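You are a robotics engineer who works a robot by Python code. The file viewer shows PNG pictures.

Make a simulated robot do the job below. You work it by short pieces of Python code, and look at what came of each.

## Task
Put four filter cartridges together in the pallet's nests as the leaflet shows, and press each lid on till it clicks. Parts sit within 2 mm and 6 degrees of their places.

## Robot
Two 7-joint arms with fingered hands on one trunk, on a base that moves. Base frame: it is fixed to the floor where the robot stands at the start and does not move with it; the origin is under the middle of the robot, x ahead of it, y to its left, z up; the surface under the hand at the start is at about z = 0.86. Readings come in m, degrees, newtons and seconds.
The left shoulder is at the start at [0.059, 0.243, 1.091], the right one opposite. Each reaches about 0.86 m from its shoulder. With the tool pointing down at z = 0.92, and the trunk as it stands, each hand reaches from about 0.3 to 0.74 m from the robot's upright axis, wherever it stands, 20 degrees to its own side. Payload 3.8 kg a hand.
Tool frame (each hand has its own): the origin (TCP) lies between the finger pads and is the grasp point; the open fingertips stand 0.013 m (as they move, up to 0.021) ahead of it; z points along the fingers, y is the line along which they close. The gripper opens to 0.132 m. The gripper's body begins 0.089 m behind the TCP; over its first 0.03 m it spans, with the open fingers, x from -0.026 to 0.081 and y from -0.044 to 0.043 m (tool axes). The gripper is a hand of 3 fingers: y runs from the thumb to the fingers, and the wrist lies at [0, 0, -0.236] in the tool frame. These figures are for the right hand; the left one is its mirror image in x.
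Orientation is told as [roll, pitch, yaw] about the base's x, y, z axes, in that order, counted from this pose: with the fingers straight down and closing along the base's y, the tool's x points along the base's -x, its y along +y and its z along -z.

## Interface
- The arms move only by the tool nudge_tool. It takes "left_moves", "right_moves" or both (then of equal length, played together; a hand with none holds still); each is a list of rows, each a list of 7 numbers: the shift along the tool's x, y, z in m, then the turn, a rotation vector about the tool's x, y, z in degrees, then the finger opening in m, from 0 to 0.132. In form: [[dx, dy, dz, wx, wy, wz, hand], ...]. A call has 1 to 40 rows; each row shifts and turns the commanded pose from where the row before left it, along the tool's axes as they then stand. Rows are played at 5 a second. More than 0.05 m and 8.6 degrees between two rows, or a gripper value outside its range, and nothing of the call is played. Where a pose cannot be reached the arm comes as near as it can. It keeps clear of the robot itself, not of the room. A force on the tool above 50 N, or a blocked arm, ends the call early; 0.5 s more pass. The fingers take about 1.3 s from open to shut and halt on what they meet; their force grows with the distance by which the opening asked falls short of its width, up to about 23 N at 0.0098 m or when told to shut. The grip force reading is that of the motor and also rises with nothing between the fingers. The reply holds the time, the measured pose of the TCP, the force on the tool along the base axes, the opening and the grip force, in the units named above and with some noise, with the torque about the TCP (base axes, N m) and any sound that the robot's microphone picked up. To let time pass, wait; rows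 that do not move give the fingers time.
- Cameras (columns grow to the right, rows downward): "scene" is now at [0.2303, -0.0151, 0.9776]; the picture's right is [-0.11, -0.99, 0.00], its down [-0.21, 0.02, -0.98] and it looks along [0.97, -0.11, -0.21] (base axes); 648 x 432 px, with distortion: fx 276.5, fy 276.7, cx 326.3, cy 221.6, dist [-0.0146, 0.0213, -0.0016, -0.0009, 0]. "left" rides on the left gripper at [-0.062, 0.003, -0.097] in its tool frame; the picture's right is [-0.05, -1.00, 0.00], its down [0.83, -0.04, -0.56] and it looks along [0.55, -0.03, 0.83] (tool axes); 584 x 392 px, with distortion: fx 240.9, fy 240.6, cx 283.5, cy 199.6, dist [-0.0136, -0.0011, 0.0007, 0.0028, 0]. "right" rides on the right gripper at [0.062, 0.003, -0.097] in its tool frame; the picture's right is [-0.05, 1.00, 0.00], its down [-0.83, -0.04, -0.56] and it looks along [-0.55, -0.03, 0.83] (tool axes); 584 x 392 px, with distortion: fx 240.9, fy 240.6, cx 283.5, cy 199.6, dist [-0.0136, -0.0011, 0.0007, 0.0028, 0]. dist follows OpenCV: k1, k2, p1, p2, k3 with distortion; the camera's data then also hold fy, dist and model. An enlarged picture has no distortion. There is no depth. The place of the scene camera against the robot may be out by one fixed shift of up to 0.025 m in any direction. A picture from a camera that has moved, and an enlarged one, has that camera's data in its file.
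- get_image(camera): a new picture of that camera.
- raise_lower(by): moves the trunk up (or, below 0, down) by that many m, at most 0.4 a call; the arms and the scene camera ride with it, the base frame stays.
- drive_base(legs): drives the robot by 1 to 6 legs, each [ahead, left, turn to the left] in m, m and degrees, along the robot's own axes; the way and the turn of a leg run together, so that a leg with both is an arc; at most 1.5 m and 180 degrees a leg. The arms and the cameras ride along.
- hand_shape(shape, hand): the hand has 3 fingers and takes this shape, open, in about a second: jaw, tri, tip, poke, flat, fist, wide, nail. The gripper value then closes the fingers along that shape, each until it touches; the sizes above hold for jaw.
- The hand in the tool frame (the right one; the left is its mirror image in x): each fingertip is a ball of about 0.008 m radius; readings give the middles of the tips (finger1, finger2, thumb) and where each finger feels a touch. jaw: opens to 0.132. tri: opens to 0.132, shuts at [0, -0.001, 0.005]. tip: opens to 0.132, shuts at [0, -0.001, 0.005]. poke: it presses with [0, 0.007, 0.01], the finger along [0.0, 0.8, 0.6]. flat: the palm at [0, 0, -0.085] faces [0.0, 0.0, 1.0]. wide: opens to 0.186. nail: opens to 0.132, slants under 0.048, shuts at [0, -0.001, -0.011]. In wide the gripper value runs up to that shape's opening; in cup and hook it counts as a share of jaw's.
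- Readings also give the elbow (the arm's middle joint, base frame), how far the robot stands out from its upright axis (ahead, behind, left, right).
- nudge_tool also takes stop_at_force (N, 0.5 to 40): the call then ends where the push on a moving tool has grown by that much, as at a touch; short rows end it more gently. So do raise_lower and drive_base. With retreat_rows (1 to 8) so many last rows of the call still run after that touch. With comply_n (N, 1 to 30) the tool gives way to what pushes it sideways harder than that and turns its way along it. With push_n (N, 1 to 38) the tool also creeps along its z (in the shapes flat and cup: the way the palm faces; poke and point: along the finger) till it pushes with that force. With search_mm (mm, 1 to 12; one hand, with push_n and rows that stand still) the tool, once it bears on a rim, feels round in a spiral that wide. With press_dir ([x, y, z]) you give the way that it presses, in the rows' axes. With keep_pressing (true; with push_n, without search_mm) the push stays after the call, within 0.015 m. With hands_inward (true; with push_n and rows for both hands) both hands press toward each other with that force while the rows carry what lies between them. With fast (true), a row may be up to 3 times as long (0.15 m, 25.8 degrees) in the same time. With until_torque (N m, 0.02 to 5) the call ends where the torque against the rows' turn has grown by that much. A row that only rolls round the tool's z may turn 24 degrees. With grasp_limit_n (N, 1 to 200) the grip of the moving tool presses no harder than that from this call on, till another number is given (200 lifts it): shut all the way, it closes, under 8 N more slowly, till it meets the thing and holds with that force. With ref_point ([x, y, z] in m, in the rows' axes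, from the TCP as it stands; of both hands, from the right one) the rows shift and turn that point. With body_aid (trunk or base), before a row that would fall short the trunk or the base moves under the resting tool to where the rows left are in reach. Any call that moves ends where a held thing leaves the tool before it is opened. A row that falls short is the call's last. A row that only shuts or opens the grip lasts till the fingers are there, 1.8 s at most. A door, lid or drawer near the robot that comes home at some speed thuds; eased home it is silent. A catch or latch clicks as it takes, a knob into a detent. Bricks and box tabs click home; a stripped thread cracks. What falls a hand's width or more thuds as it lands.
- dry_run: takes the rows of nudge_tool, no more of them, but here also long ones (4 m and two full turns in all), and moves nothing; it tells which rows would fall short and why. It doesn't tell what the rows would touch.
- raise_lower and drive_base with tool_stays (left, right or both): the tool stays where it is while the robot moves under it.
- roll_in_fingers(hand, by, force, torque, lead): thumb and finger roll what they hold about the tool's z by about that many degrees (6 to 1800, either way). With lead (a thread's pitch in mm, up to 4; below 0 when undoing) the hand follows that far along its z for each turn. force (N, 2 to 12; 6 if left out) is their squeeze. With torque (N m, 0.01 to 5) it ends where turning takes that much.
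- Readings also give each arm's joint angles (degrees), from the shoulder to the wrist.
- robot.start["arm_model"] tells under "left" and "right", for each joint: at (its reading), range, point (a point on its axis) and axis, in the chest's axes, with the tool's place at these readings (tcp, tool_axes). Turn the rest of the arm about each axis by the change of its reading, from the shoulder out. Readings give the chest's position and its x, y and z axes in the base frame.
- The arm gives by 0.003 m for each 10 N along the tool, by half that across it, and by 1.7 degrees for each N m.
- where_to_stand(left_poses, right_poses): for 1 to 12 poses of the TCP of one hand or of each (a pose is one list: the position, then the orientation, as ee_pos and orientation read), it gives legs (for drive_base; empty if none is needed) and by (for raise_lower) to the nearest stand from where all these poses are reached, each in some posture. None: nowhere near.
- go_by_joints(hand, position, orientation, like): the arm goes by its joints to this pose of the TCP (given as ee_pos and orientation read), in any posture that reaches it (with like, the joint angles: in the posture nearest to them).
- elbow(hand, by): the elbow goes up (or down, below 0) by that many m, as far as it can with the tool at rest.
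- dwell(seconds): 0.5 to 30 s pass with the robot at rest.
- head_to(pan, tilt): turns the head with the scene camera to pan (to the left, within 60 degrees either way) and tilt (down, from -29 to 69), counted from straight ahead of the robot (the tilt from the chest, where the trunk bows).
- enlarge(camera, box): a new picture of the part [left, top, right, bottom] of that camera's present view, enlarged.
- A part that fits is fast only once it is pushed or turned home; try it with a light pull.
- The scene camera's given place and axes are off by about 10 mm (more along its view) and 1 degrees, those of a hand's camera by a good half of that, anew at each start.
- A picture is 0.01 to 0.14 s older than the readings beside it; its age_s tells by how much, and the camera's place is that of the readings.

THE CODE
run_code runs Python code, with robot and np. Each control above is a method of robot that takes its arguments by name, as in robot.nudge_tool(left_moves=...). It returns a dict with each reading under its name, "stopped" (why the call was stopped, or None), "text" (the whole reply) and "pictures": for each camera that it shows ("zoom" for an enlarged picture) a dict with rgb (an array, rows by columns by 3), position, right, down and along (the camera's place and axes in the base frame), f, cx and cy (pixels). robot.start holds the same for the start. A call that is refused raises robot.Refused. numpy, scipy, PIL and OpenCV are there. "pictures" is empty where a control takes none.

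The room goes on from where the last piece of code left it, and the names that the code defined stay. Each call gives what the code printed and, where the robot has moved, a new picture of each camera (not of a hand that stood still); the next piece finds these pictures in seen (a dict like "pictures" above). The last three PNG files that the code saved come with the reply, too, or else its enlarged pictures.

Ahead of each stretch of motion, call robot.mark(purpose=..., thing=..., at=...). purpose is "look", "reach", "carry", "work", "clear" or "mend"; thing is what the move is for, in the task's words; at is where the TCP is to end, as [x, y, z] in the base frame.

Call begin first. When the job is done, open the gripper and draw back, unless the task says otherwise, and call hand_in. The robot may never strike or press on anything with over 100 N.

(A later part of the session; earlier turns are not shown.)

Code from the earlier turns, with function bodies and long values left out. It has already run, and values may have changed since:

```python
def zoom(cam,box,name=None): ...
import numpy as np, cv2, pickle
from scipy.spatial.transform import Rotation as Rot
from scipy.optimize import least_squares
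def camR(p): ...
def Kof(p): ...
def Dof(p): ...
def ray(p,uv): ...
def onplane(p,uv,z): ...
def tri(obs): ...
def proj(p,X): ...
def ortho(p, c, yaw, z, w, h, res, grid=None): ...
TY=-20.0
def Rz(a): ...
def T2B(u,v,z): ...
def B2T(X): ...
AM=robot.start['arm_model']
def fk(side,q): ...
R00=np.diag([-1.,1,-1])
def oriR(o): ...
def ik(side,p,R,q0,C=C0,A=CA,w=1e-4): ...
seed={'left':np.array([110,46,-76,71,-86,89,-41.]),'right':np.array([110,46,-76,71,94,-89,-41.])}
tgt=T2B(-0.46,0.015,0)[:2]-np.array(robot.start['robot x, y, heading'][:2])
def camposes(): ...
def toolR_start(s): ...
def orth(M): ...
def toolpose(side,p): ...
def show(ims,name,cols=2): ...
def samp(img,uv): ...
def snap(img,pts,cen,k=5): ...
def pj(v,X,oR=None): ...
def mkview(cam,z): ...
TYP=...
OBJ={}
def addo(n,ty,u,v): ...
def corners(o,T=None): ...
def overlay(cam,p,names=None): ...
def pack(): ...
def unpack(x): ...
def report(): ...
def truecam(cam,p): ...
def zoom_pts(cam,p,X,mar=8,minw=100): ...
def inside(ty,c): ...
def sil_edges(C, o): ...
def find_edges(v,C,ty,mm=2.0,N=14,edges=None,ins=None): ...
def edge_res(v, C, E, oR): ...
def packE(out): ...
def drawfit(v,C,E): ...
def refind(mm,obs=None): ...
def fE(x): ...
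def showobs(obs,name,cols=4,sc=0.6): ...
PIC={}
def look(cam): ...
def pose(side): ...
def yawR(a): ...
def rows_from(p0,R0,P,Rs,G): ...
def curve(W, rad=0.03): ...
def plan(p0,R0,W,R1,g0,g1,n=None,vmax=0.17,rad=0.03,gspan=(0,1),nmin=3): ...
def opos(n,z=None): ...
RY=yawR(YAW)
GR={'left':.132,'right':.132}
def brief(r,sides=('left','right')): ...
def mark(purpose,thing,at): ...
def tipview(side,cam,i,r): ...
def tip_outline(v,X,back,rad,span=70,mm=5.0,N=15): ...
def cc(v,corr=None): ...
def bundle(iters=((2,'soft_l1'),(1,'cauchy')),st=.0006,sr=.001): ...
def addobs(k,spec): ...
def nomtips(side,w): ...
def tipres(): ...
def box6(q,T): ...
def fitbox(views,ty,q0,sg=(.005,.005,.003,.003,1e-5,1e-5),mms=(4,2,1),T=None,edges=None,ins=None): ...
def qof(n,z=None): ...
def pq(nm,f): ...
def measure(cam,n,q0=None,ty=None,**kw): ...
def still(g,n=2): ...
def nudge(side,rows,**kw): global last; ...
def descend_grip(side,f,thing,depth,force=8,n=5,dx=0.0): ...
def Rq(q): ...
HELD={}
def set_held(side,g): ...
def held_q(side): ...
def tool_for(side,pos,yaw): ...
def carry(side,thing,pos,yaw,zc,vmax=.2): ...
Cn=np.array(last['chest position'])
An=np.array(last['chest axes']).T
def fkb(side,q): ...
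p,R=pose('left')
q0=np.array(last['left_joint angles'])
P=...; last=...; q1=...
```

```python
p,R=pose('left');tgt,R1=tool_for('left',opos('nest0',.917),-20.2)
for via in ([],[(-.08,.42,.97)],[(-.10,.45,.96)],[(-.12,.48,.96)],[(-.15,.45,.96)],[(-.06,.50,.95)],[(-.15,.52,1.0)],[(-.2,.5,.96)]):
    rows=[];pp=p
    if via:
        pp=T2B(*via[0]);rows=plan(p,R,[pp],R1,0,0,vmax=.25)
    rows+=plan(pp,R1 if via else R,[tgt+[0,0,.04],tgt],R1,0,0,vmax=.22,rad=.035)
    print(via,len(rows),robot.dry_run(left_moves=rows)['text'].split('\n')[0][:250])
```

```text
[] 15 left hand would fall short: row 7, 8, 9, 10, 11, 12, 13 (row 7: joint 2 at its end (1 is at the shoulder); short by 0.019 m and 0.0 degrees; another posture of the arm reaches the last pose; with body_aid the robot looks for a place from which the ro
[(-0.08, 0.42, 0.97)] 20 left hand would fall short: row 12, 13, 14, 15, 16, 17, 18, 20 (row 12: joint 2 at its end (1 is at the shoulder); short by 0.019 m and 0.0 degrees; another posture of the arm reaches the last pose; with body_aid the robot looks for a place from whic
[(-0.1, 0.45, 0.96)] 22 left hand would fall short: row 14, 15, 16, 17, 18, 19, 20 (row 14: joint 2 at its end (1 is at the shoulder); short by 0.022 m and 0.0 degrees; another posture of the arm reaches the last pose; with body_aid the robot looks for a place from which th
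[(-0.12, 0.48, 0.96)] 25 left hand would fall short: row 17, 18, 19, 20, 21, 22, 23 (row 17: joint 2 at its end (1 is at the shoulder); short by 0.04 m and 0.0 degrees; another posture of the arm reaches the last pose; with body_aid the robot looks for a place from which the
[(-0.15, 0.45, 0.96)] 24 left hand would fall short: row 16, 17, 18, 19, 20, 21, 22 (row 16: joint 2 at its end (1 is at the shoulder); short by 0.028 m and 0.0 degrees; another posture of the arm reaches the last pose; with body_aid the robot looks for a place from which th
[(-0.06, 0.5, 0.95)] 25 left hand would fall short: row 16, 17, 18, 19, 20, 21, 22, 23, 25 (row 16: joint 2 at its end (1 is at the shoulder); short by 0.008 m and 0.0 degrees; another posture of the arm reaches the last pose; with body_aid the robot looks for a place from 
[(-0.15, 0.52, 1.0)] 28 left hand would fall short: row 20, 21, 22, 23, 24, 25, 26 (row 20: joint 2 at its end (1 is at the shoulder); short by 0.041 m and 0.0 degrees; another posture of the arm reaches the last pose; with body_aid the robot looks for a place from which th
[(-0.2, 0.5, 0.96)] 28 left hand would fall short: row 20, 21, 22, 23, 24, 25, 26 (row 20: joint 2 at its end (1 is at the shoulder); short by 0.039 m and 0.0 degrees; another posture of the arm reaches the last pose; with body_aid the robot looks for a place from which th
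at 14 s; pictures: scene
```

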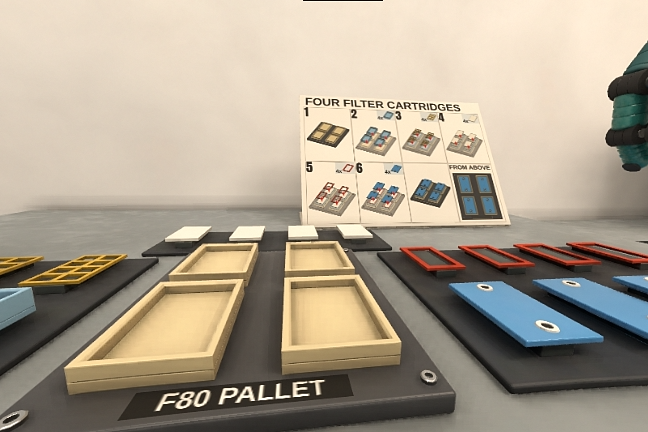

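```python
def selfmotion(side,P,q,steps=40,dz=-0.005):
    out=[];pc=An.T@(P-Cn);Rc=An.T@yawR(-20.2);rg=np.array(AM[side]['range'])
    z=fkb(side,q)[2][3][2]
    for i in range(steps):
        zt=z+dz*i
        def F(x):
            pp,RR,pts=fk(side,x);return np.r_[pp-pc,.3*Rot.from_matrix(RR@Rc.T).as_rotvec(),(Cn+An@pts[3])[2]-zt,1e-6*(x-q)]
        s=least_squares(F,np.clip(q,rg[:,0]+.01,rg[:,1]-.01),bounds=(rg[:,0],rg[:,1]),x_scale=30,max_nfev=100);q=s.x;out.append((zt,q,np.linalg.norm(s.fun[:7])))
    return out
for uvz,qs in (((-.03,.36,1.01),q0),((-.06,.445,.96),np.array([10,110,15,111,-72,88,-62.])),((-.09,.45,.96),np.array([10,110,15,111,-72,88,-62.])),((-.06,.48,.96),np.array([10,110,15,111,-72,88,-62.]))):
    P=T2B(*uvz);q,e=ik('left',P,yawR(-20.2),qs,Cn,An,w=0);print(uvz)
    for zt,qq,e in selfmotion('left',P,q,steps=24)[::3]: print('   ',round(zt,3),qq.round(),round(e,4))
```

```text
(-0.03, 0.36, 1.01)
    1.222 [-43. 122.  81. 105. -68.  93. -52.] 0.0
    1.207 [-59. 122.  99. 105. -71.  96. -51.] 0.0
    1.192 [-66. 122. 107. 105. -72.  97. -50.] 0.0084
    1.177 [-66. 123. 106. 104. -73.  97. -50.] 0.0232
    1.162 [-66. 123. 106. 104. -73.  97. -50.] 0.0381
    1.147 [-66. 124. 106. 103. -73.  98. -50.] 0.0529
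    1.132 [-66. 124. 106. 103. -73.  98. -50.] 0.0677
    1.117 [-66. 125. 106. 102. -73.  98. -50.] 0.0825
(-0.06, 0.445, 0.96)
    1.18 [ 14. 107.  19. 110. -73.  92. -62.] 0.0
    1.165 [ 22. 104.  13. 111. -75.  95. -61.] 0.0
    1.15 [ 26. 101.  11. 111. -77.  98. -60.] 0.0
    1.135 [ 29.  98.  10. 111. -79. 101. -59.] 0.0
    1.12 [ 31.  95.  11. 111. -81. 104. -59.] 0.0
    1.105 [ 33.  92.  11. 111. -82. 107. -58.] 0.0
    1.09 [ 34.  89.  12. 111. -84. 110. -58.] 0.0
    1.075 [ 36.  86.  13. 112. -86. 114. -58.] 0.0
(-0.09, 0.45, 0.96)
    1.101 [ 17.  91.  27. 116. -81. 108. -58.] 0.0
    1.086 [ 21.  89.  25. 116. -83. 111. -58.] 0.0
    1.071 [ 24.  86.  25. 116. -84. 114. -57.] 0.0
    1.056 [ 24.  84.  26. 117. -86. 115. -57.] 0.0073
    1.041 [ 23.  82.  27. 117. -87. 115. -58.] 0.0166
    1.026 [ 23.  80.  28. 118. -88. 115. -58.] 0.0259
    1.011 [ 22.  79.  29. 119. -89. 115. -58.] 0.0351
    0.996 [ 21.  77.  30. 120. -91. 115. -59.] 0.0443
(-0.06, 0.48, 0.96)
    1.146 [ 14. 100.  22. 106. -78.  99. -67.] 0.0
    1.131 [ 19.  97.  19. 106. -80. 102. -66.] 0.0
    1.116 [ 23.  94.  18. 106. -82. 105. -66.] 0.0
    1.101 [ 26.  91.  18. 107. -84. 108. -65.] 0.0
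    1.086 [ 29.  89.  18. 107. -87. 111. -65.] 0.0
    1.071 [ 31.  86.  18. 107. -89. 115. -65.] 0.0
    1.056 [ 30.  84.  20. 108. -90. 115. -65.] 0.0086
    1.041 [ 29.  82.  21. 108. -91. 115. -65.] 0.0179
at 14 s; pictures: none, as the robot has not moved
```

```python
P=T2B(-.075,.45,.965);p,R=pose('left')
mark('mend','housing',P)
nudge('left',plan(p,R,[P],yawR(-20.2),0,0,vmax=.2));print(last['left_joint angles'],B2T(last['left_elbow']))
last=robot.elbow(hand='left',by=float(1.12-last['left_elbow'][2]));brief(last,('left',));print(B2T(last['left_elbow']))
p,R=pose('left');tgt,R1=tool_for('left',opos('nest0',.917),-20.2)
rows=plan(p,R,[tgt+[0,0,.035],tgt],R1,0,0,vmax=.2,rad=.035)
print(robot.dry_run(left_moves=rows)['text'])
```

```text
[-44.3, 106.5, 74.7, 109.5, -73.6, 90.1, -63.3] [-0.3552  0.5577  1.193 ]
t 18.2 stopped None
left [0.723, 0.485, 0.966] [0.0, -0.1, -20.1] F [0.0, 0.4, -0.2] w 0.0454 gf 9.0 tips [[-0.0119, 0.0308, 0.0055], [0.0122, 0.0312, 0.0049], [0.0001, -0.0313, 0.0042]] q [22.4, 94.2, 20.7, 112.6, -80.2, 105.8, -59.1]
  > left_touch: [[-0.0119, 0.025, 0.0052], [0.0109, 0.0251, 0.0044], [0.0004, -0.025, 0.0042]]
[-0.3325  0.5705  1.1156]
every row is in reach
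left fingertips at the last pose, as now bent (base frame): [[0.704, 0.019, 0.916], [0.681, 0.027, 0.916], [0.671, -0.036, 0.917]]
at 18 s; pictures: scene, left
```

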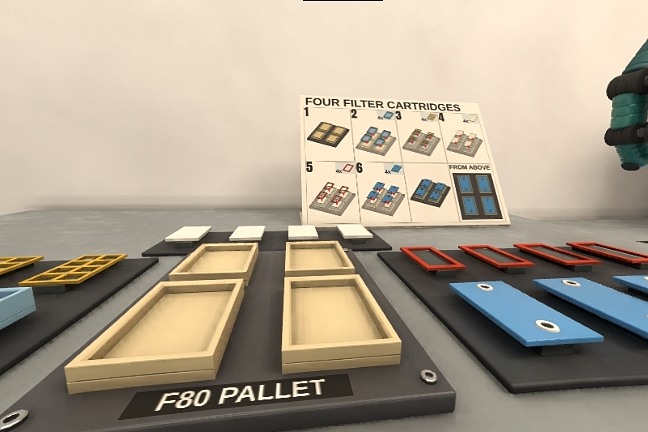

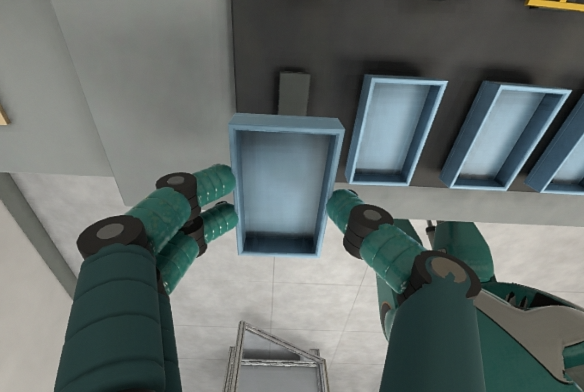

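```python
mark('carry','housing',tgt)
nudge('left',rows+still(0.,2));brief(last,('left',))
p,R=pose('left');print('at-target mm',(p-tgt)@Rz(TY)*1000,np.degrees(Rot.from_matrix(R@R1.T).as_rotvec()).round(2))
look('scene')
g=measure('left','hous3',q0=held_q('left'),sg=(.003,.003,.003,.003,.03,.03));set_held('left',g)
ims=g['ims']
for n in ('nest0','nest1','nest2','nest3'):
    try: f=measure('left',n);ims+=f['ims']
    except Exception as ex: print(n,ex)
    print('    model',(B2T(opos(n))*1000).round(2))
gs=measure('scene','hous3',q0=g['q'],sg=(.003,.003,.003,.003,.03,.03));ims+=gs['ims']
show(ims,'a.png',3)
```

```text
t 23.1 stopped None
left [0.6834, -0.0062, 0.9207] [-0.4, -0.1, -20.1] F [0.1, -0.5, -0.8] w 0.0454 gf 8.4 tips [[-0.0119, 0.0308, 0.0055], [0.0122, 0.0312, 0.0049], [0.0001, -0.0313, 0.0042]] q [112.3, 30.3, -67.4, 80.1, -89.9, 96.5, -16.0]
  > left_mean force: [0.14, -0.08, -0.39]
  > left_touch: [[-0.0113, 0.0256, 0.0049], [0.0112, 0.0247, 0.0056], [0.0002, -0.0241, 0.0033]]
  > right_mean force: [-0.2, -0.31, -0.53]
  > left joints allow a turn about the tool's z of: [150.0, -190.0]
at-target mm [3.1922 1.2015 1.8418] [-0.38 -0.03  0.14]
hous3 uvz [ 55.54 -22.39 918.75] yaw -20.05 tilt [-0.49 -0.04] sd [0.04 0.03 0.08 0.07] n 88 med 0.023
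in hand mm [-1.12  0.37  2.74] rot [ 0.17  0.08 -0.07]
nest0 uvz [ 54.05 -21.86 888.16] yaw -20.19 tilt [-0.  0.] sd [0.05 0.07 0.21 0.1 ] n 37 med 0.019
    model [ 52.1  -23.78 887.23]
nest1 uvz [ 54.49  74.05 888.25] yaw -20.26 tilt [0. 0.] sd [0.03 0.11 0.17 0.08] n 50 med 0.02
    model [ 52.37  72.44 887.23]
nest2 uvz [-53.5  -21.32 888.45] yaw -20.27 tilt [0. 0.] sd [0.16 0.06 0.09 0.06] n 70 med 0.011
    model [-56.07 -23.43 887.23]
nest3 uvz [-55.54  75.12 887.04] yaw -20.28 tilt [0. 0.] sd [2.68 1.82 1.85 0.11] n 34 med 0.014
    model [-55.79  72.67 887.23]
hous3 uvz [ 52.93 -24.73 918.08] yaw -20.56 tilt [-0.75  0.39] sd [0.48 0.2  0.14 0.1 ] n 77 med 0.025
at 23 s; pictures: scene, left, a.png
```

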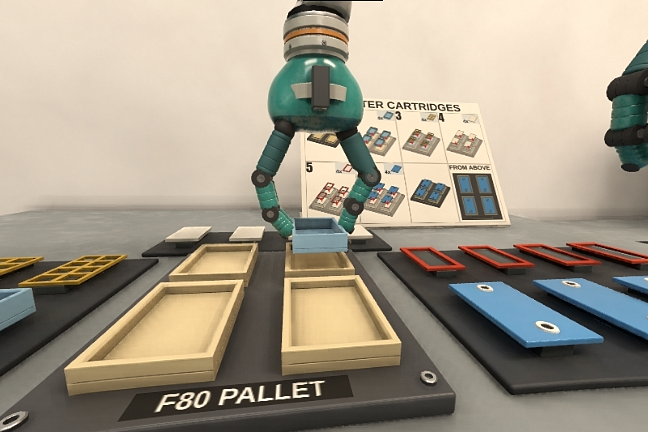

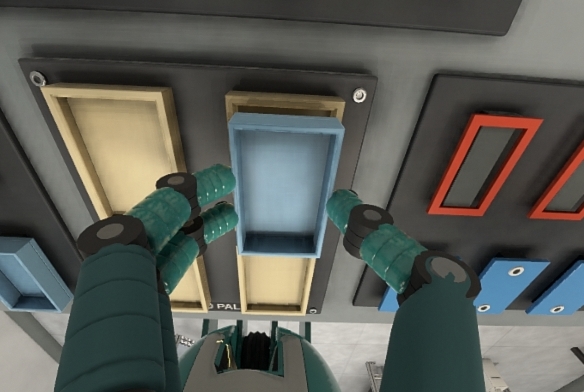

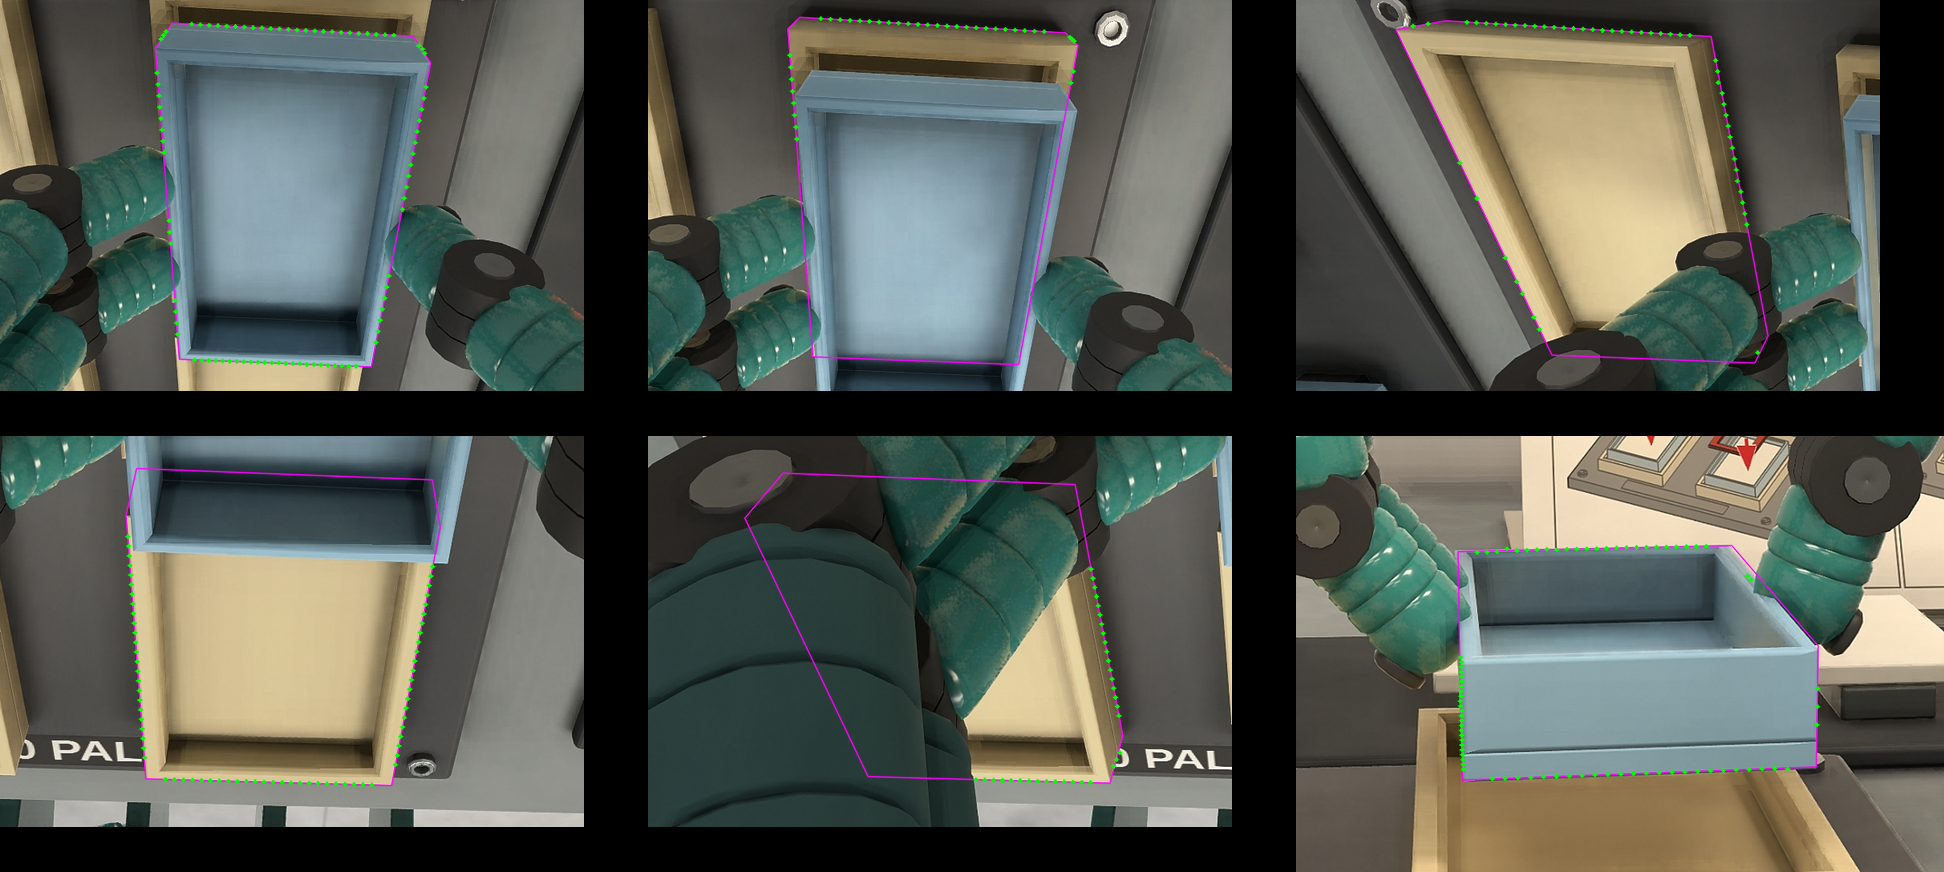

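```python
NOFF={0:(.054,-.048),1:(.054,.048),2:(-.054,-.048),3:(-.054,.048)}
PC=np.mean([opos('nest%d'%i) for i in range(4)],0)
def nestq(g,i,dz=0):
    return np.r_[g[:3]+Rz(g[3]*1000)@np.r_[NOFF[i],dz],g[3],0,0]
def fitpallet(cam,idx=(0,1,2,3),g0=None):
    g0=np.r_[PC,-.0202] if g0 is None else g0;g=g0.copy();T=TYP['nest'];sg=np.array([.005,.005,.004,.001])
    V={i:zoom_pts(cam,PIC[cam],box6(nestq(g,i),T),mar=10) for i in idx};V={i:v for i,v in V.items() if v is not None}
    for it,mm in enumerate((4,2,1)):
        Es={}
        for i,v in V.items():
            e=find_edges(v,box6(nestq(g,i),T),'nest',mm,N=24)
            if e: Es[i]=packE(e)
        def rs(x): return np.concatenate([edge_res(V[i],box6(nestq(x,i),T),E,cc(V[i])) for i,E in Es.items()])
        def F(x):
            res=rs(x)/.15;res=np.sign(res)*(np.sqrt(np.log1p(res**2)) if it else np.sqrt(2*(np.sqrt(1+res**2)-1)))
            return np.r_[res,(x-g0)/sg]
        s=least_squares(F,g,x_scale=sg);g=s.x
    print('pallet',(B2T(g[:3])*1000).round(2),round(g[3]*1000,2),'n',{i:len(E[0]) for i,E in Es.items()},'med',np.median(np.abs(rs(g))).round(3))
    return g
def rel(g,t):
    d=(g[:3]-t[:3])@Rz(t[3]*1000)*1000
    print('rel mm',d.round(2),'yaw',round((g[3]-t[3])*1000,2),'tilt',np.degrees(g[4:]).round(2));return d
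def lower(side,thing,t,ztop,n=5,stop=5,settle=0):
    p,R=toolpose(side,PIC[side]);tgt,R1=tool_for(side,np.r_[t[:2],ztop],t[3]*1000)
    mark('carry',thing,tgt)
    rows=plan(p,R,[tgt+[0,0,.7*(p[2]-tgt[2])],tgt],R1,0,0,n=n,rad=.004)
    nudge(side,rows+still(0.,settle),stop_at_force=stop);brief(last,(side,))
    return tgt,R1
G=fitpallet('left');t=nestq(G,0);print(B2T(t[:3])*1000);rel(g['q'],t)
tgt,R1=lower('left','housing',t,t[2]+.0115,settle=1)
look('left');look('scene')
g=measure('left','hous3',q0=held_q('left'),sg=(.003,.003,.003,.003,.03,.03));G=fitpallet('left',g0=G);rel(g['q'],nestq(G,0))
vs=zoom_pts('scene',PIC['scene'],box6(g['q'],TYP['nest']),mar=25)
show([g['ims'][0],vs['rgb']],'a.png')
```

```text
pallet [  0.26  26.4  888.19] -20.27 n {0: 36, 1: 46, 2: 70, 3: 34} med 0.03
[ 54.0369 -21.8529 888.1901]
rel mm [ 1.51 -0.53 30.56] yaw 0.22 tilt [-0.49 -0.04]
t 24.5 stopped None
left [0.6819, -0.0063, 0.9021] [0.1, -0.2, -20.1] F [-0.4, 0.4, -1.3] w 0.0454 gf 7.8 tips [[-0.0119, 0.0308, 0.0055], [0.0122, 0.0312, 0.0049], [0.0001, -0.0313, 0.0042]] q [110.8, 29.8, -68.5, 80.8, -91.3, 95.3, -15.4]
  > left_touch: [[-0.0123, 0.0244, 0.0048], [0.0107, 0.0255, 0.0049], [0.0, -0.025, 0.0037]]
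  > left joints allow a turn about the tool's z of: [150.0, -190.0]
hous3 uvz [ 52.92 -23.03 899.06] yaw -20.08 tilt [-0.14 -0.12] sd [0.16 0.06 0.09 0.07] n 61 med 0.021
pallet [ -0.21  25.67 886.6 ] -20.24 n {0: 55, 1: 50, 2: 76, 3: 33} med 0.059
rel mm [-0.66 -0.48 12.45] yaw 0.16 tilt [-0.14 -0.12]
at 25 s; pictures: scene, left, a.png
```

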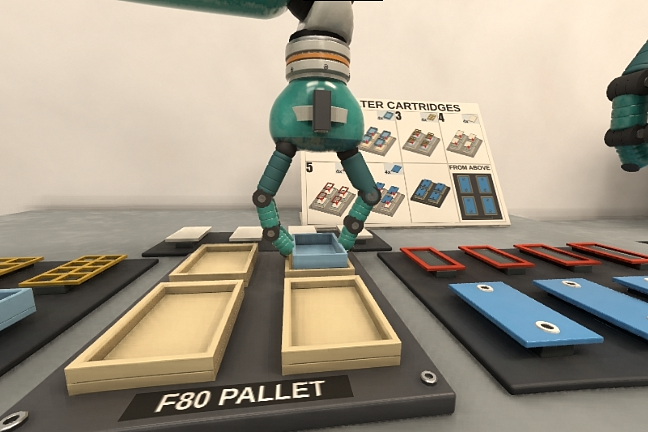

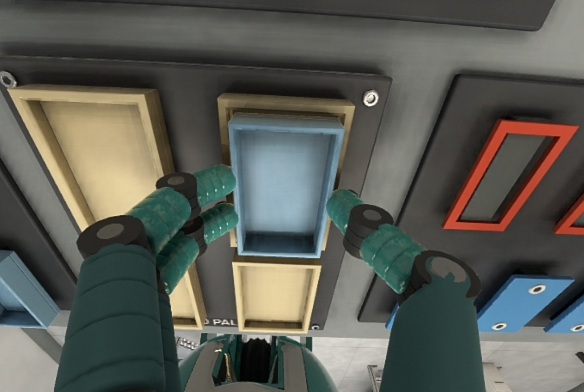

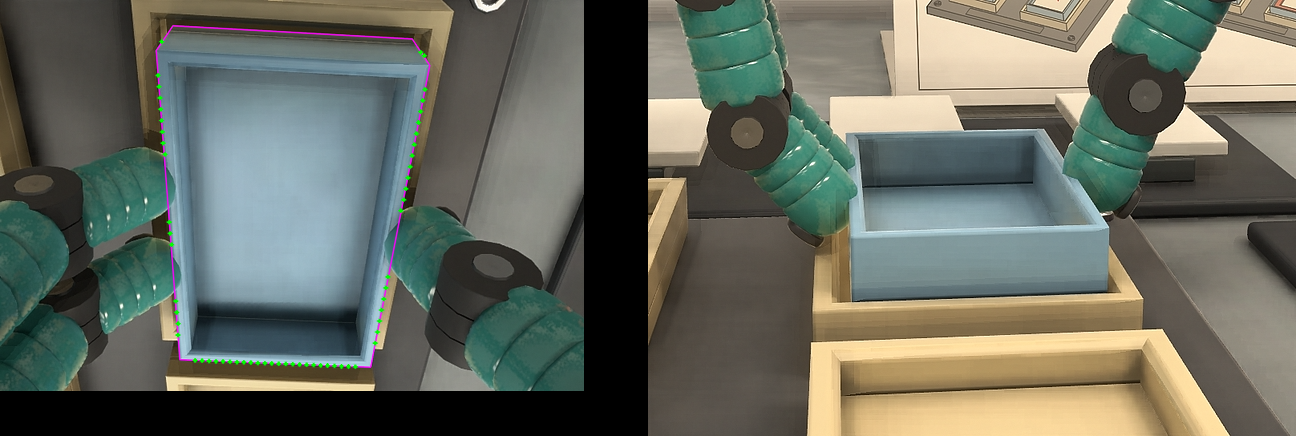

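```python
def release_go(side,thing,nxt,nthing,zc,gopen,gnext,yaw=-20.22,vmax=.22,dry=True):
    p,R=toolpose(side,PIC[side])
    mark('clear',thing,p+[0,0,.02])
    rows=plan(p,R,[np.r_[p[:2],max(zc,p[2]+.025)],np.r_[nxt[:2],max(zc,nxt[2])],nxt],yawR(yaw),gopen,gnext,vmax=vmax,rad=.03,gspan=(.3,.7))
    if dry:
        tx=robot.dry_run(**{side+'_moves':rows})['text']
        if 'every row' not in tx: print(tx);return False
    nudge(side,still(gopen,1))
    mark('reach',nthing,nxt)
    nudge(side,rows+still(gnext,2));brief(last,(side,));look(side);look('scene');return True
release_go('left','housing',opos('hous2',.933),'housing',.94,.060,.062,yaw=OBJ['hous2']['a'])
f=measure('left','hous2')
vs=zoom_pts('scene',PIC['scene'],box6(nestq(G,0,.01),TYP['nest']),mar=15)
show([f['ims'][0],vs['rgb']],'a.png')
```

```text
t 29.4 stopped None
left [0.7117, 0.4049, 0.9355] [0.3, 0.2, -19.7] F [-0.3, 0.7, -0.6] w 0.0611 gf 0.0 tips [[-0.0121, 0.038, 0.0053], [0.0123, 0.0382, 0.0053], [-0.0004, -0.0402, 0.0039]] q [85.4, 103.5, -54.6, 122.4, -75.7, 87.2, -46.4]
  > left_mean force: [0.03, -0.41, 0.1]
  > right_mean force: [0.02, -0.02, -0.38]
  > left joints allow a turn about the tool's z of: [120.0, -210.0]
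hous2 uvz [-60.08 372.86 893.28] yaw -19.23 tilt [-0. -0.] sd [0.03 0.02 0.07 0.05] n 102 med 0.019
at 29 s; pictures: scene, left, a.png
```

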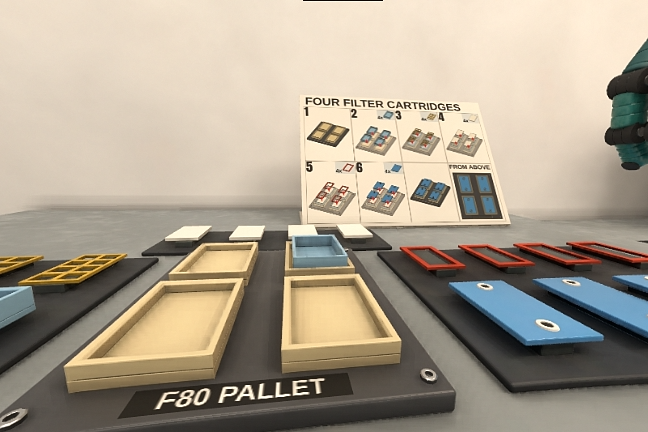

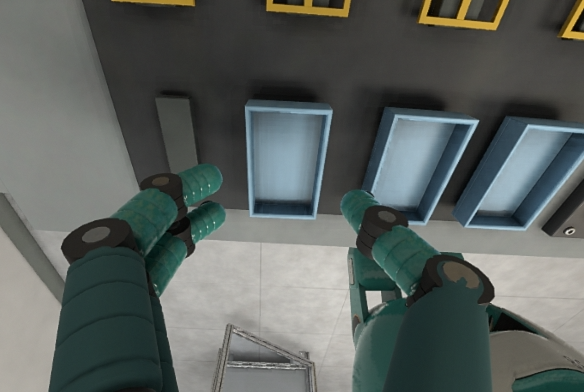

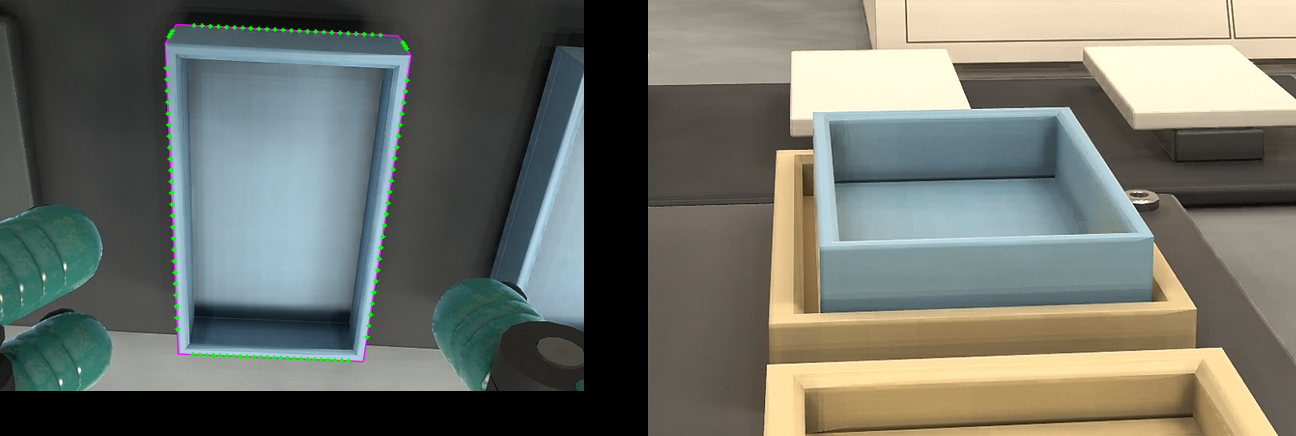

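```python
def carry(side,thing,pos,yaw,zc,vmax=.22,settle=2):
    p,R=toolpose(side,PIC[side]);tgt,R1=tool_for(side,pos,yaw)
    rows=plan(p,R,[np.r_[p[:2],zc],np.r_[tgt[:2],max(zc,tgt[2])],tgt],R1,0,0,vmax=vmax,rad=.035)
    tx=robot.dry_run(**{side+'_moves':rows})['text']
    if 'every row' not in tx: raise RuntimeError(tx)
    mark('carry',thing,tgt)
    nudge(side,rows+still(0.,settle));brief(last,(side,))
    p,R=pose(side);look('scene');print('at-target mm',(p-tgt)@Rz(TY)*1000,np.degrees(Rot.from_matrix(R@R1.T).as_rotvec()).round(2))
FREE=(.003,.003,.003,.003,.03,.03)
def housing_to(n,i,f):
    descend_grip('left',f,'housing',0.0025)
    g=measure('left',n,q0=f['q'],sg=FREE);set_held('left',g)
    assert 0.043<last['left_grip_width']<0.052 and g['med']<.1
    carry('left','housing',nestq(G0,i,.028)[:3],-20.25,.945)
    g=measure('left',n,q0=held_q('left'),sg=FREE);set_held('left',g)
    G=fitpallet('left',g0=G0);rel(g['q'],nestq(G,i));return g,G
G0=np.r_[T2B(0,.026,.8877),-.02025]
g,G=housing_to('hous2',2,f);show(g['ims'],'a.png',1)
```

```text
t 32.0 stopped None
left [0.7101, 0.4023, 0.8955] [0.3, 0.3, -19.0] F [0.1, 0.4, 0.3] w 0.0453 gf 8.3 tips [[-0.0124, 0.0309, 0.0052], [0.0115, 0.0314, 0.005], [-0.0004, -0.0325, 0.0036]] q [81.0, 102.2, -56.8, 123.9, -80.2, 81.9, -44.6]
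  > left_mean force: [0.11, -0.07, -0.04]
  > left_touch: [[-0.0117, 0.025, 0.0044], [0.0117, 0.0248, 0.0051], [-0.0004, -0.0253, 0.0039]]
  > right_mean force: [-0.23, -0.12, -0.21]
  > left joints allow a turn about the tool's z of: [120.0, -210.0]
at-target mm [-0.2398 -2.7925  0.9625] [0.39 0.02 0.17]
hous2 uvz [-59.88 370.53 894.43] yaw -19.15 tilt [-0.23 -0.15] sd [0.04 0.03 0.08 0.07] n 84 med 0.011
in hand mm [-0.45  0.44  2.31] rot [ 0.59 -0.3   0.09]
t 33.2 stopped stopped in row 4 (left hand): the held thing left the tool; the commanded pose is now the measured one
left [0.7088, 0.4017, 0.9215] [0.3, 0.3, -19.0] F [-0.2, -0.4, 0.6] w 0.0233 gf 0.1 tips [[-0.0125, 0.0202, 0.0051], [0.012, 0.0197, 0.0053], [0.0003, -0.0197, 0.0038]] q [82.9, 102.7, -54.1, 123.4, -77.3, 85.5, -44.7]
  > left joints allow a turn about the tool's z of: [120.0, -210.0]
  > stopped in row 4 (left hand): the held thing left the tool; the commanded pose is now the measured one
at-target mm [ -6.2897 390.696    2.1579] [-0.31  0.06  1.11]
hous2 uvz [-60.47 364.52 917.09] yaw -19.59 tilt [-0.43 -0.02] sd [2.83 1.17 2.96 0.83] n 5 med 0.011
in hand mm [-0.4  -3.67  3.15] rot [ 0.71 -0.27  0.54]
Traceback (most recent call last):
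  File "code42", line 17, in housing_to
    G=fitpallet('left',g0=G0);rel(g['q'],nestq(G,i));return g,G
  File "code40", line 18, in fitpallet
    s=least_squares(F,g,x_scale=sg);g=s.x
  File "code40", line 16, in F
    res=rs(x)/.15;res=np.sign(res)*(np.sqrt(np.log1p(res**2)) if it else np.sqrt(2*(np.sqrt(1+res**2)-1)))
        ~~^^^
  File "code40", line 14, in rs
    def rs(x): return np.concatenate([edge_res(V[i],box6(nestq(x,i),T),E,cc(V[i])) for i,E in Es.items()])
                      ~~~~~~~~~~~~~~^^^^^^^^^^^^^^^^^^^^^^^^^^^^^^^^^^^^^^^^^^^^^^^^^^^^^^^^^^^^^^^^^^^^^^
ValueError: need at least one array to concatenate
at 34 s; pictures: scene, left, 248_zoom.png, 249_zoom.png, 250_zoom.png
```

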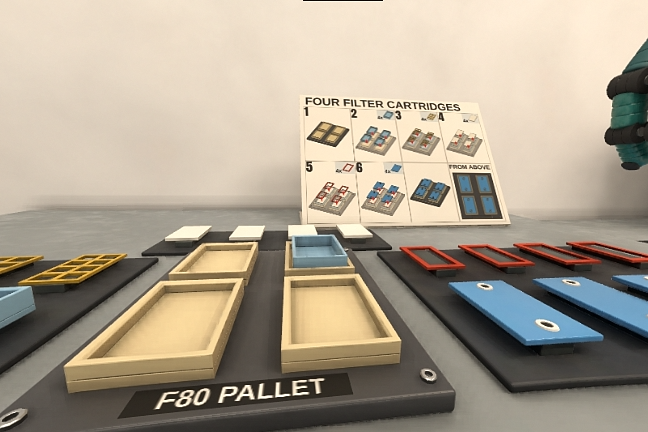

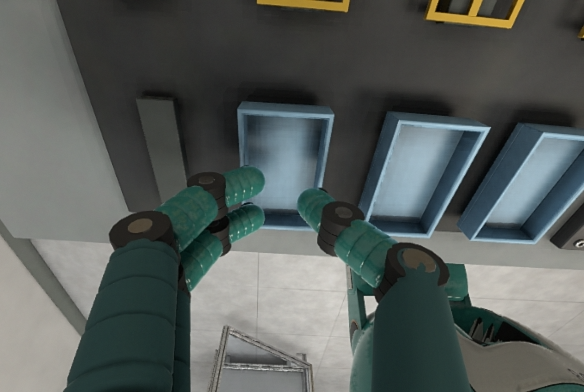

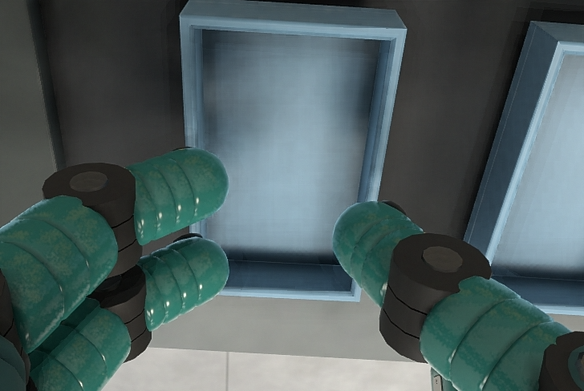

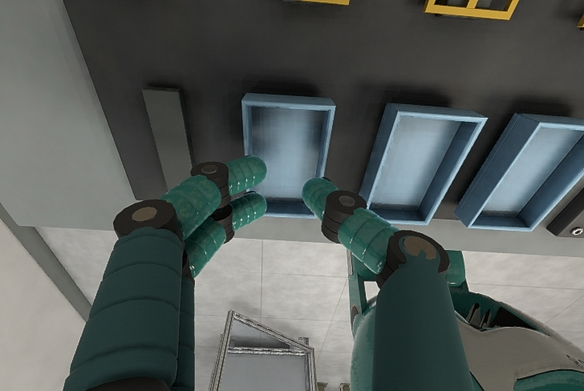

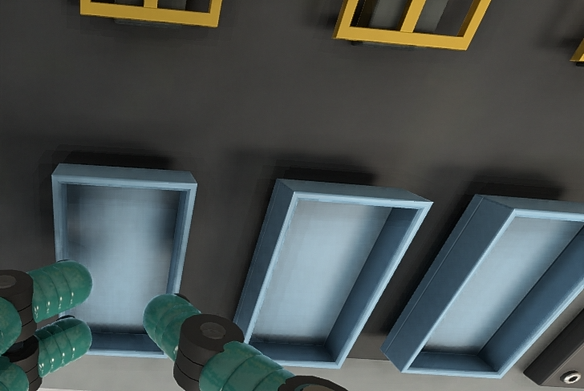

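```python
look('left');print(PIC['left']['age_s'])
f=measure('left','hous2',q0=np.r_[T2B(-.060,.371,.8935),-.0192,0,0],sg=FREE,mms=(5,3,2,1))
f1=measure('left','hous1',sg=FREE)
p,R=toolpose('left',PIC['left']);print(B2T(p)*1000)
show(f['ims']+f1['ims'],'a.png')
```

```text
0.121
hous2 uvz [-60.25 369.12 892.41] yaw -19.32 tilt [-0.18 -0.04] sd [0.04 0.04 0.1  0.11] n 74 med 0.012
hous1 uvz [-60.26 285.61 892.43] yaw -20.18 tilt [-0.15 -0.04] sd [0.05 0.05 0.13 0.08] n 91 med 0.012
[-60.9302 368.4841 920.2595]
at 34 s; pictures: a.png
```

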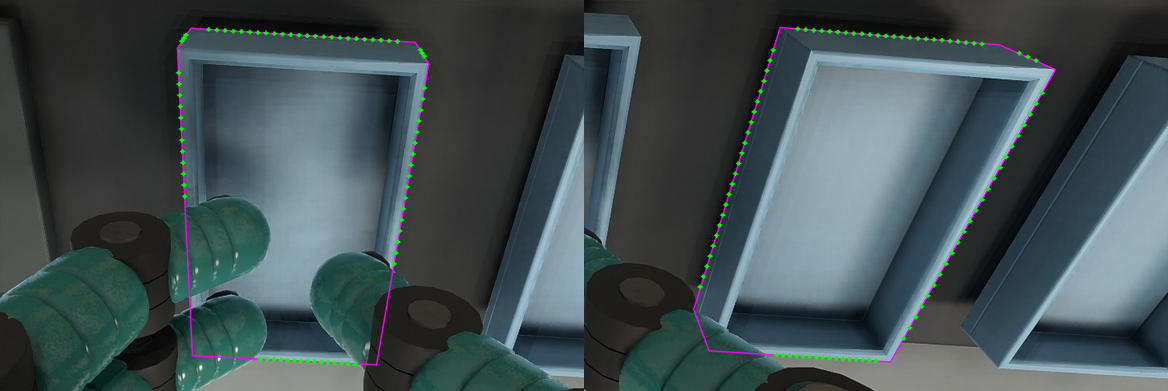

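```python
def inhand(side,q):
    p,R=toolpose(side,PIC[side]);return R.T@(q[:3]-p),np.degrees(Rot.from_matrix(R.T@Rq(q)@R00).as_rotvec())
def descend(side,f,thing,topz,n=5,purpose='reach',pre=0,gopen=None):
    # topz: wanted tool z of the part's top face
    q=f['q'];p,R=toolpose(side,PIC[side]);R1=yawR(q[3]*1000);tgt=q[:3]+[0,0,topz];g=gopen or GR[side]
    mark(purpose,thing,tgt)
    rows=plan(p,R,[tgt+[0,0,.6*(p[2]-tgt[2])],tgt],R1,g,g,n=n,rad=.01)
    nudge(side,still(g,pre)+rows+still(g,1));look(side)
    if last['stopped']: brief(last,(side,));raise RuntimeError('stopped')
def close(side,n,f,topz,force,tol=(.003,.0015,.0006)):
    f=measure(side.split()[0],n,q0=f['q'],sg=(.004,.004,.003,.003,.003,.003));d,w=inhand(side,f['q']);e=d-[0,0,topz]
    print('before closing',(d*1000).round(2),w.round(2))
    rows=[]
    if (np.abs(e)>tol).any():
        rows=[[float(x) for x in e/2]+[0,0,0,GR[side]]]*2;print('  corrected')
    nudge(side,rows+still(0.,1),grasp_limit_n=force);brief(last,(side,));look(side)
    g=measure(side,n,q0=f['q'],sg=FREE);set_held(side,g);return g
descend('left',f,'housing',.0003,purpose='mend',pre=1,gopen=.062)
g=close('left','hous2',f,.0003,10)
show(g['ims'],'a.png',1)
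```

```text
hous2 uvz [-59.4  369.77 891.97] yaw -19.35 tilt [-0.09 -0.06] sd [0.04 0.03 0.06 0.06] n 102 med 0.013
before closing [-0.02  0.23  0.48] [0.36 0.17 0.22]
t 37.4 stopped None
left [0.7091, 0.4007, 0.8921] [0.2, -0.2, -19.1] F [-0.3, -0.6, 0.0] w 0.0453 gf 9.9 tips [[-0.0125, 0.0309, 0.0049], [0.0125, 0.0309, 0.0049], [-0.0001, -0.031, 0.004]] q [79.7, 102.0, -55.7, 124.2, -80.8, 81.4, -44.2]
  > left_mean force: [0.06, 0.36, 0.16]
  > left_touch: [[-0.0121, 0.0248, 0.0047], [0.012, 0.0252, 0.0054], [0.0003, -0.0246, 0.0037]]
  > right_mean force: [0.05, 0.0, 0.07]
  > left joints allow a turn about the tool's z of: [120.0, -210.0]
hous2 uvz [-59.53 369.97 892.96] yaw -19.33 tilt [-0.17 -0.08] sd [0.04 0.03 0.08 0.06] n 85 med 0.011
in hand mm [-0.02  0.5  -0.5 ] rot [0.43 0.14 0.22]
at 37 s; pictures: scene, left, a.png
```

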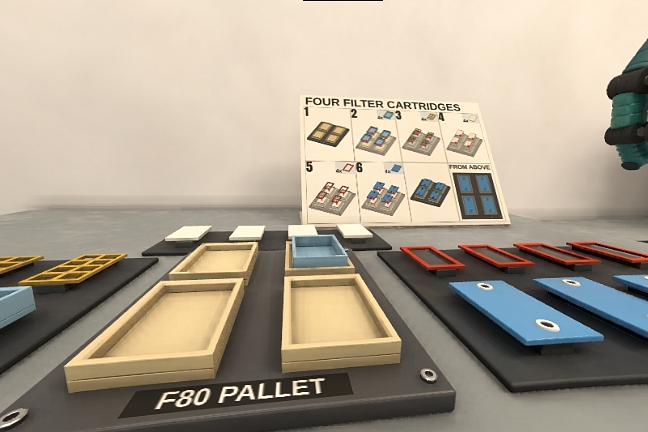

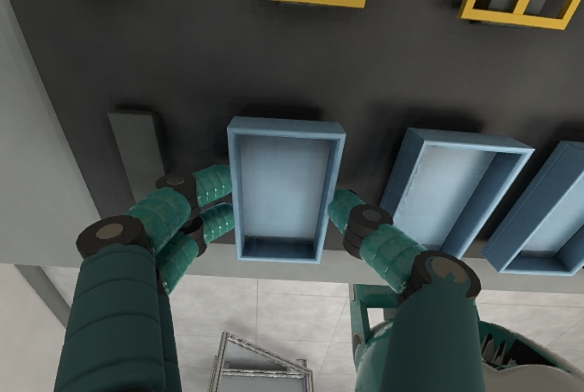

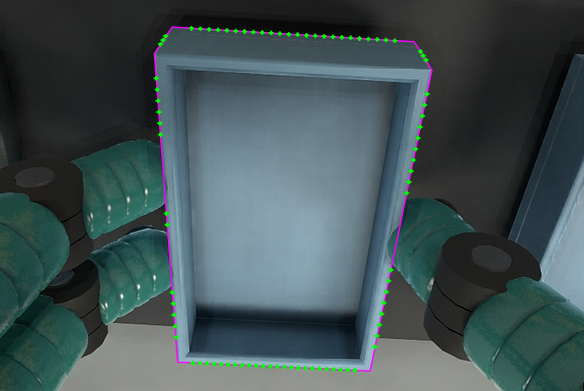

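```python
def over_nest(n,i):
    carry('left','housing',nestq(G0,i,.028)[:3],-20.25,.945)
    if last['stopped']: raise RuntimeError('stopped')
    g=measure('left',n,q0=held_q('left'),sg=FREE);set_held('left',g)
    G=fitpallet('left',g0=G0);rel(g['q'],nestq(G,i));return g,G
g,G=over_nest('hous2',2);show(g['ims'],'a.png',1)
```

```text
t 41.1 stopped None
left [0.5808, 0.0316, 0.9174] [0.0, 0.0, -20.0] F [-0.2, -0.5, 0.6] w 0.0453 gf 10.0 tips [[-0.0125, 0.0309, 0.0049], [0.0125, 0.0309, 0.0049], [-0.0001, -0.031, 0.004]] q [110.5, 33.3, -66.2, 104.8, -87.8, 97.3, 5.4]
  > left_mean force: [0.1, 0.02, -0.31]
  > left_touch: [[-0.0125, 0.0244, 0.0053], [0.012, 0.0246, 0.0051], [-0.0003, -0.0251, 0.0027]]
  > right_mean force: [-0.23, 0.2, 0.32]
  > left joints allow a turn about the tool's z of: [170.0, -170.0]
at-target mm [-0.0789  0.1241  2.0309] [-0.37  0.11  0.02]
hous2 uvz [-54.07 -21.72 917.56] yaw -20.23 tilt [-0.28  0.06] sd [0.14 0.09 0.09 0.07] n 47 med 0.021
in hand mm [-0.23  0.41 -0.34] rot [0.33 0.23 0.23]
pallet [  0.21  26.13 886.79] -20.21 n {0: 30, 1: 28, 2: 37, 3: 57} med 0.055
rel mm [-0.1  -0.05 30.77] yaw -0.03 tilt [-0.28  0.06]
at 41 s; pictures: scene, left, a.png
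```

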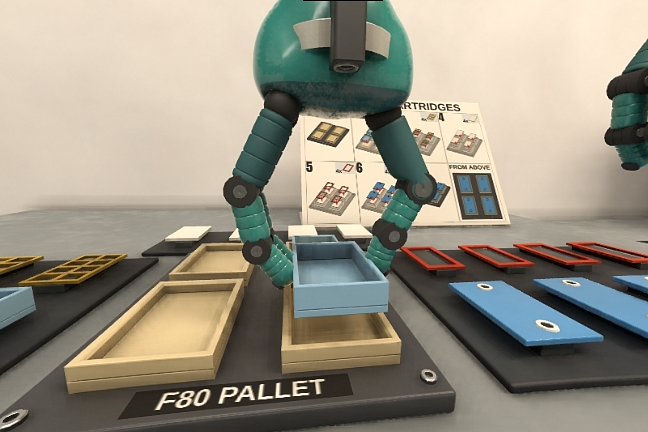

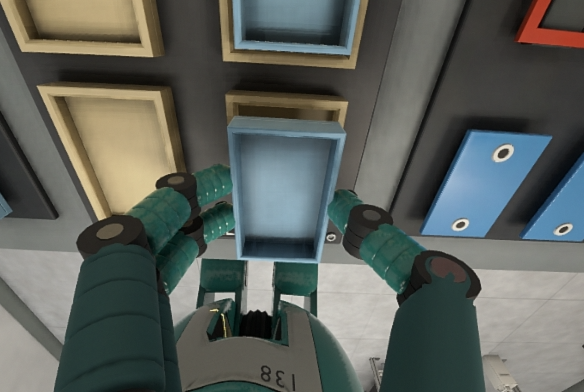

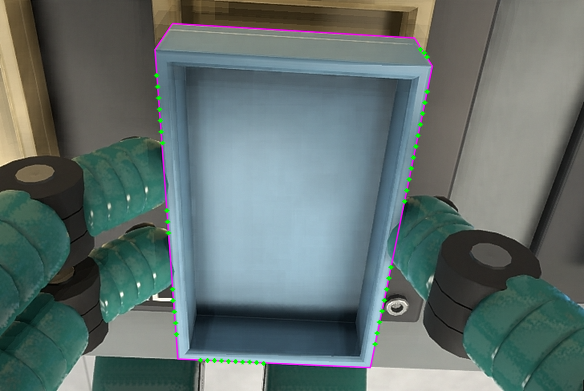

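```python
def seat_housing(n,i,G):
    t=nestq(G,i);lower('left','housing',t,t[2]+.0137-HELD['left'][0][2],settle=1)
    look('left');g=measure('left',n,q0=held_q('left'),sg=(.001,.001,.001,.001,.003,.003));G=fitpallet('left',g0=G);d=rel(g['q'],nestq(G,i))
    return abs(d[0])<1.2 and abs(d[1])<1.2 and d[2]<16 and not last['stopped']
if seat_housing('hous2',2,G):
    release_go('left','housing',opos('hous1',.930),'housing',.94,.060,.062)
    f=measure('left','hous1')
    vs=zoom_pts('scene',PIC['scene'],box6(nestq(G,2,.01),TYP['nest']),mar=15)
    show([f['ims'][0],vs['rgb']],'a.png')
```

```text
t 42.5 stopped None
left [0.581, 0.0335, 0.8998] [0.5, -0.2, -20.0] F [-0.7, 0.4, -0.2] w 0.0453 gf 9.8 tips [[-0.0125, 0.0309, 0.0049], [0.0125, 0.0309, 0.0049], [-0.0001, -0.031, 0.004]] q [109.1, 33.0, -67.6, 105.2, -89.5, 96.4, 5.6]
  > left_touch: [[-0.0119, 0.0245, 0.0048], [0.0119, 0.025, 0.0053], [-0.0009, -0.0251, 0.0039]]
  > left joints allow a turn about the tool's z of: [170.0, -160.0]
hous2 uvz [-54.77 -20.45 901.25] yaw -20.2 tilt [0.15 0.01] sd [0.19 0.07 0.12 0.07] n 56 med 0.029
pallet [  0.65  26.05 887.59] -20.2 n {0: 26, 1: 29, 2: 55, 3: 54} med 0.038
rel mm [-1.25  1.3  13.66] yaw 0.01 tilt [0.15 0.01]
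at 43 s; pictures: scene, left, 276_zoom.png, 277_zoom.png, 278_zoom.png
```

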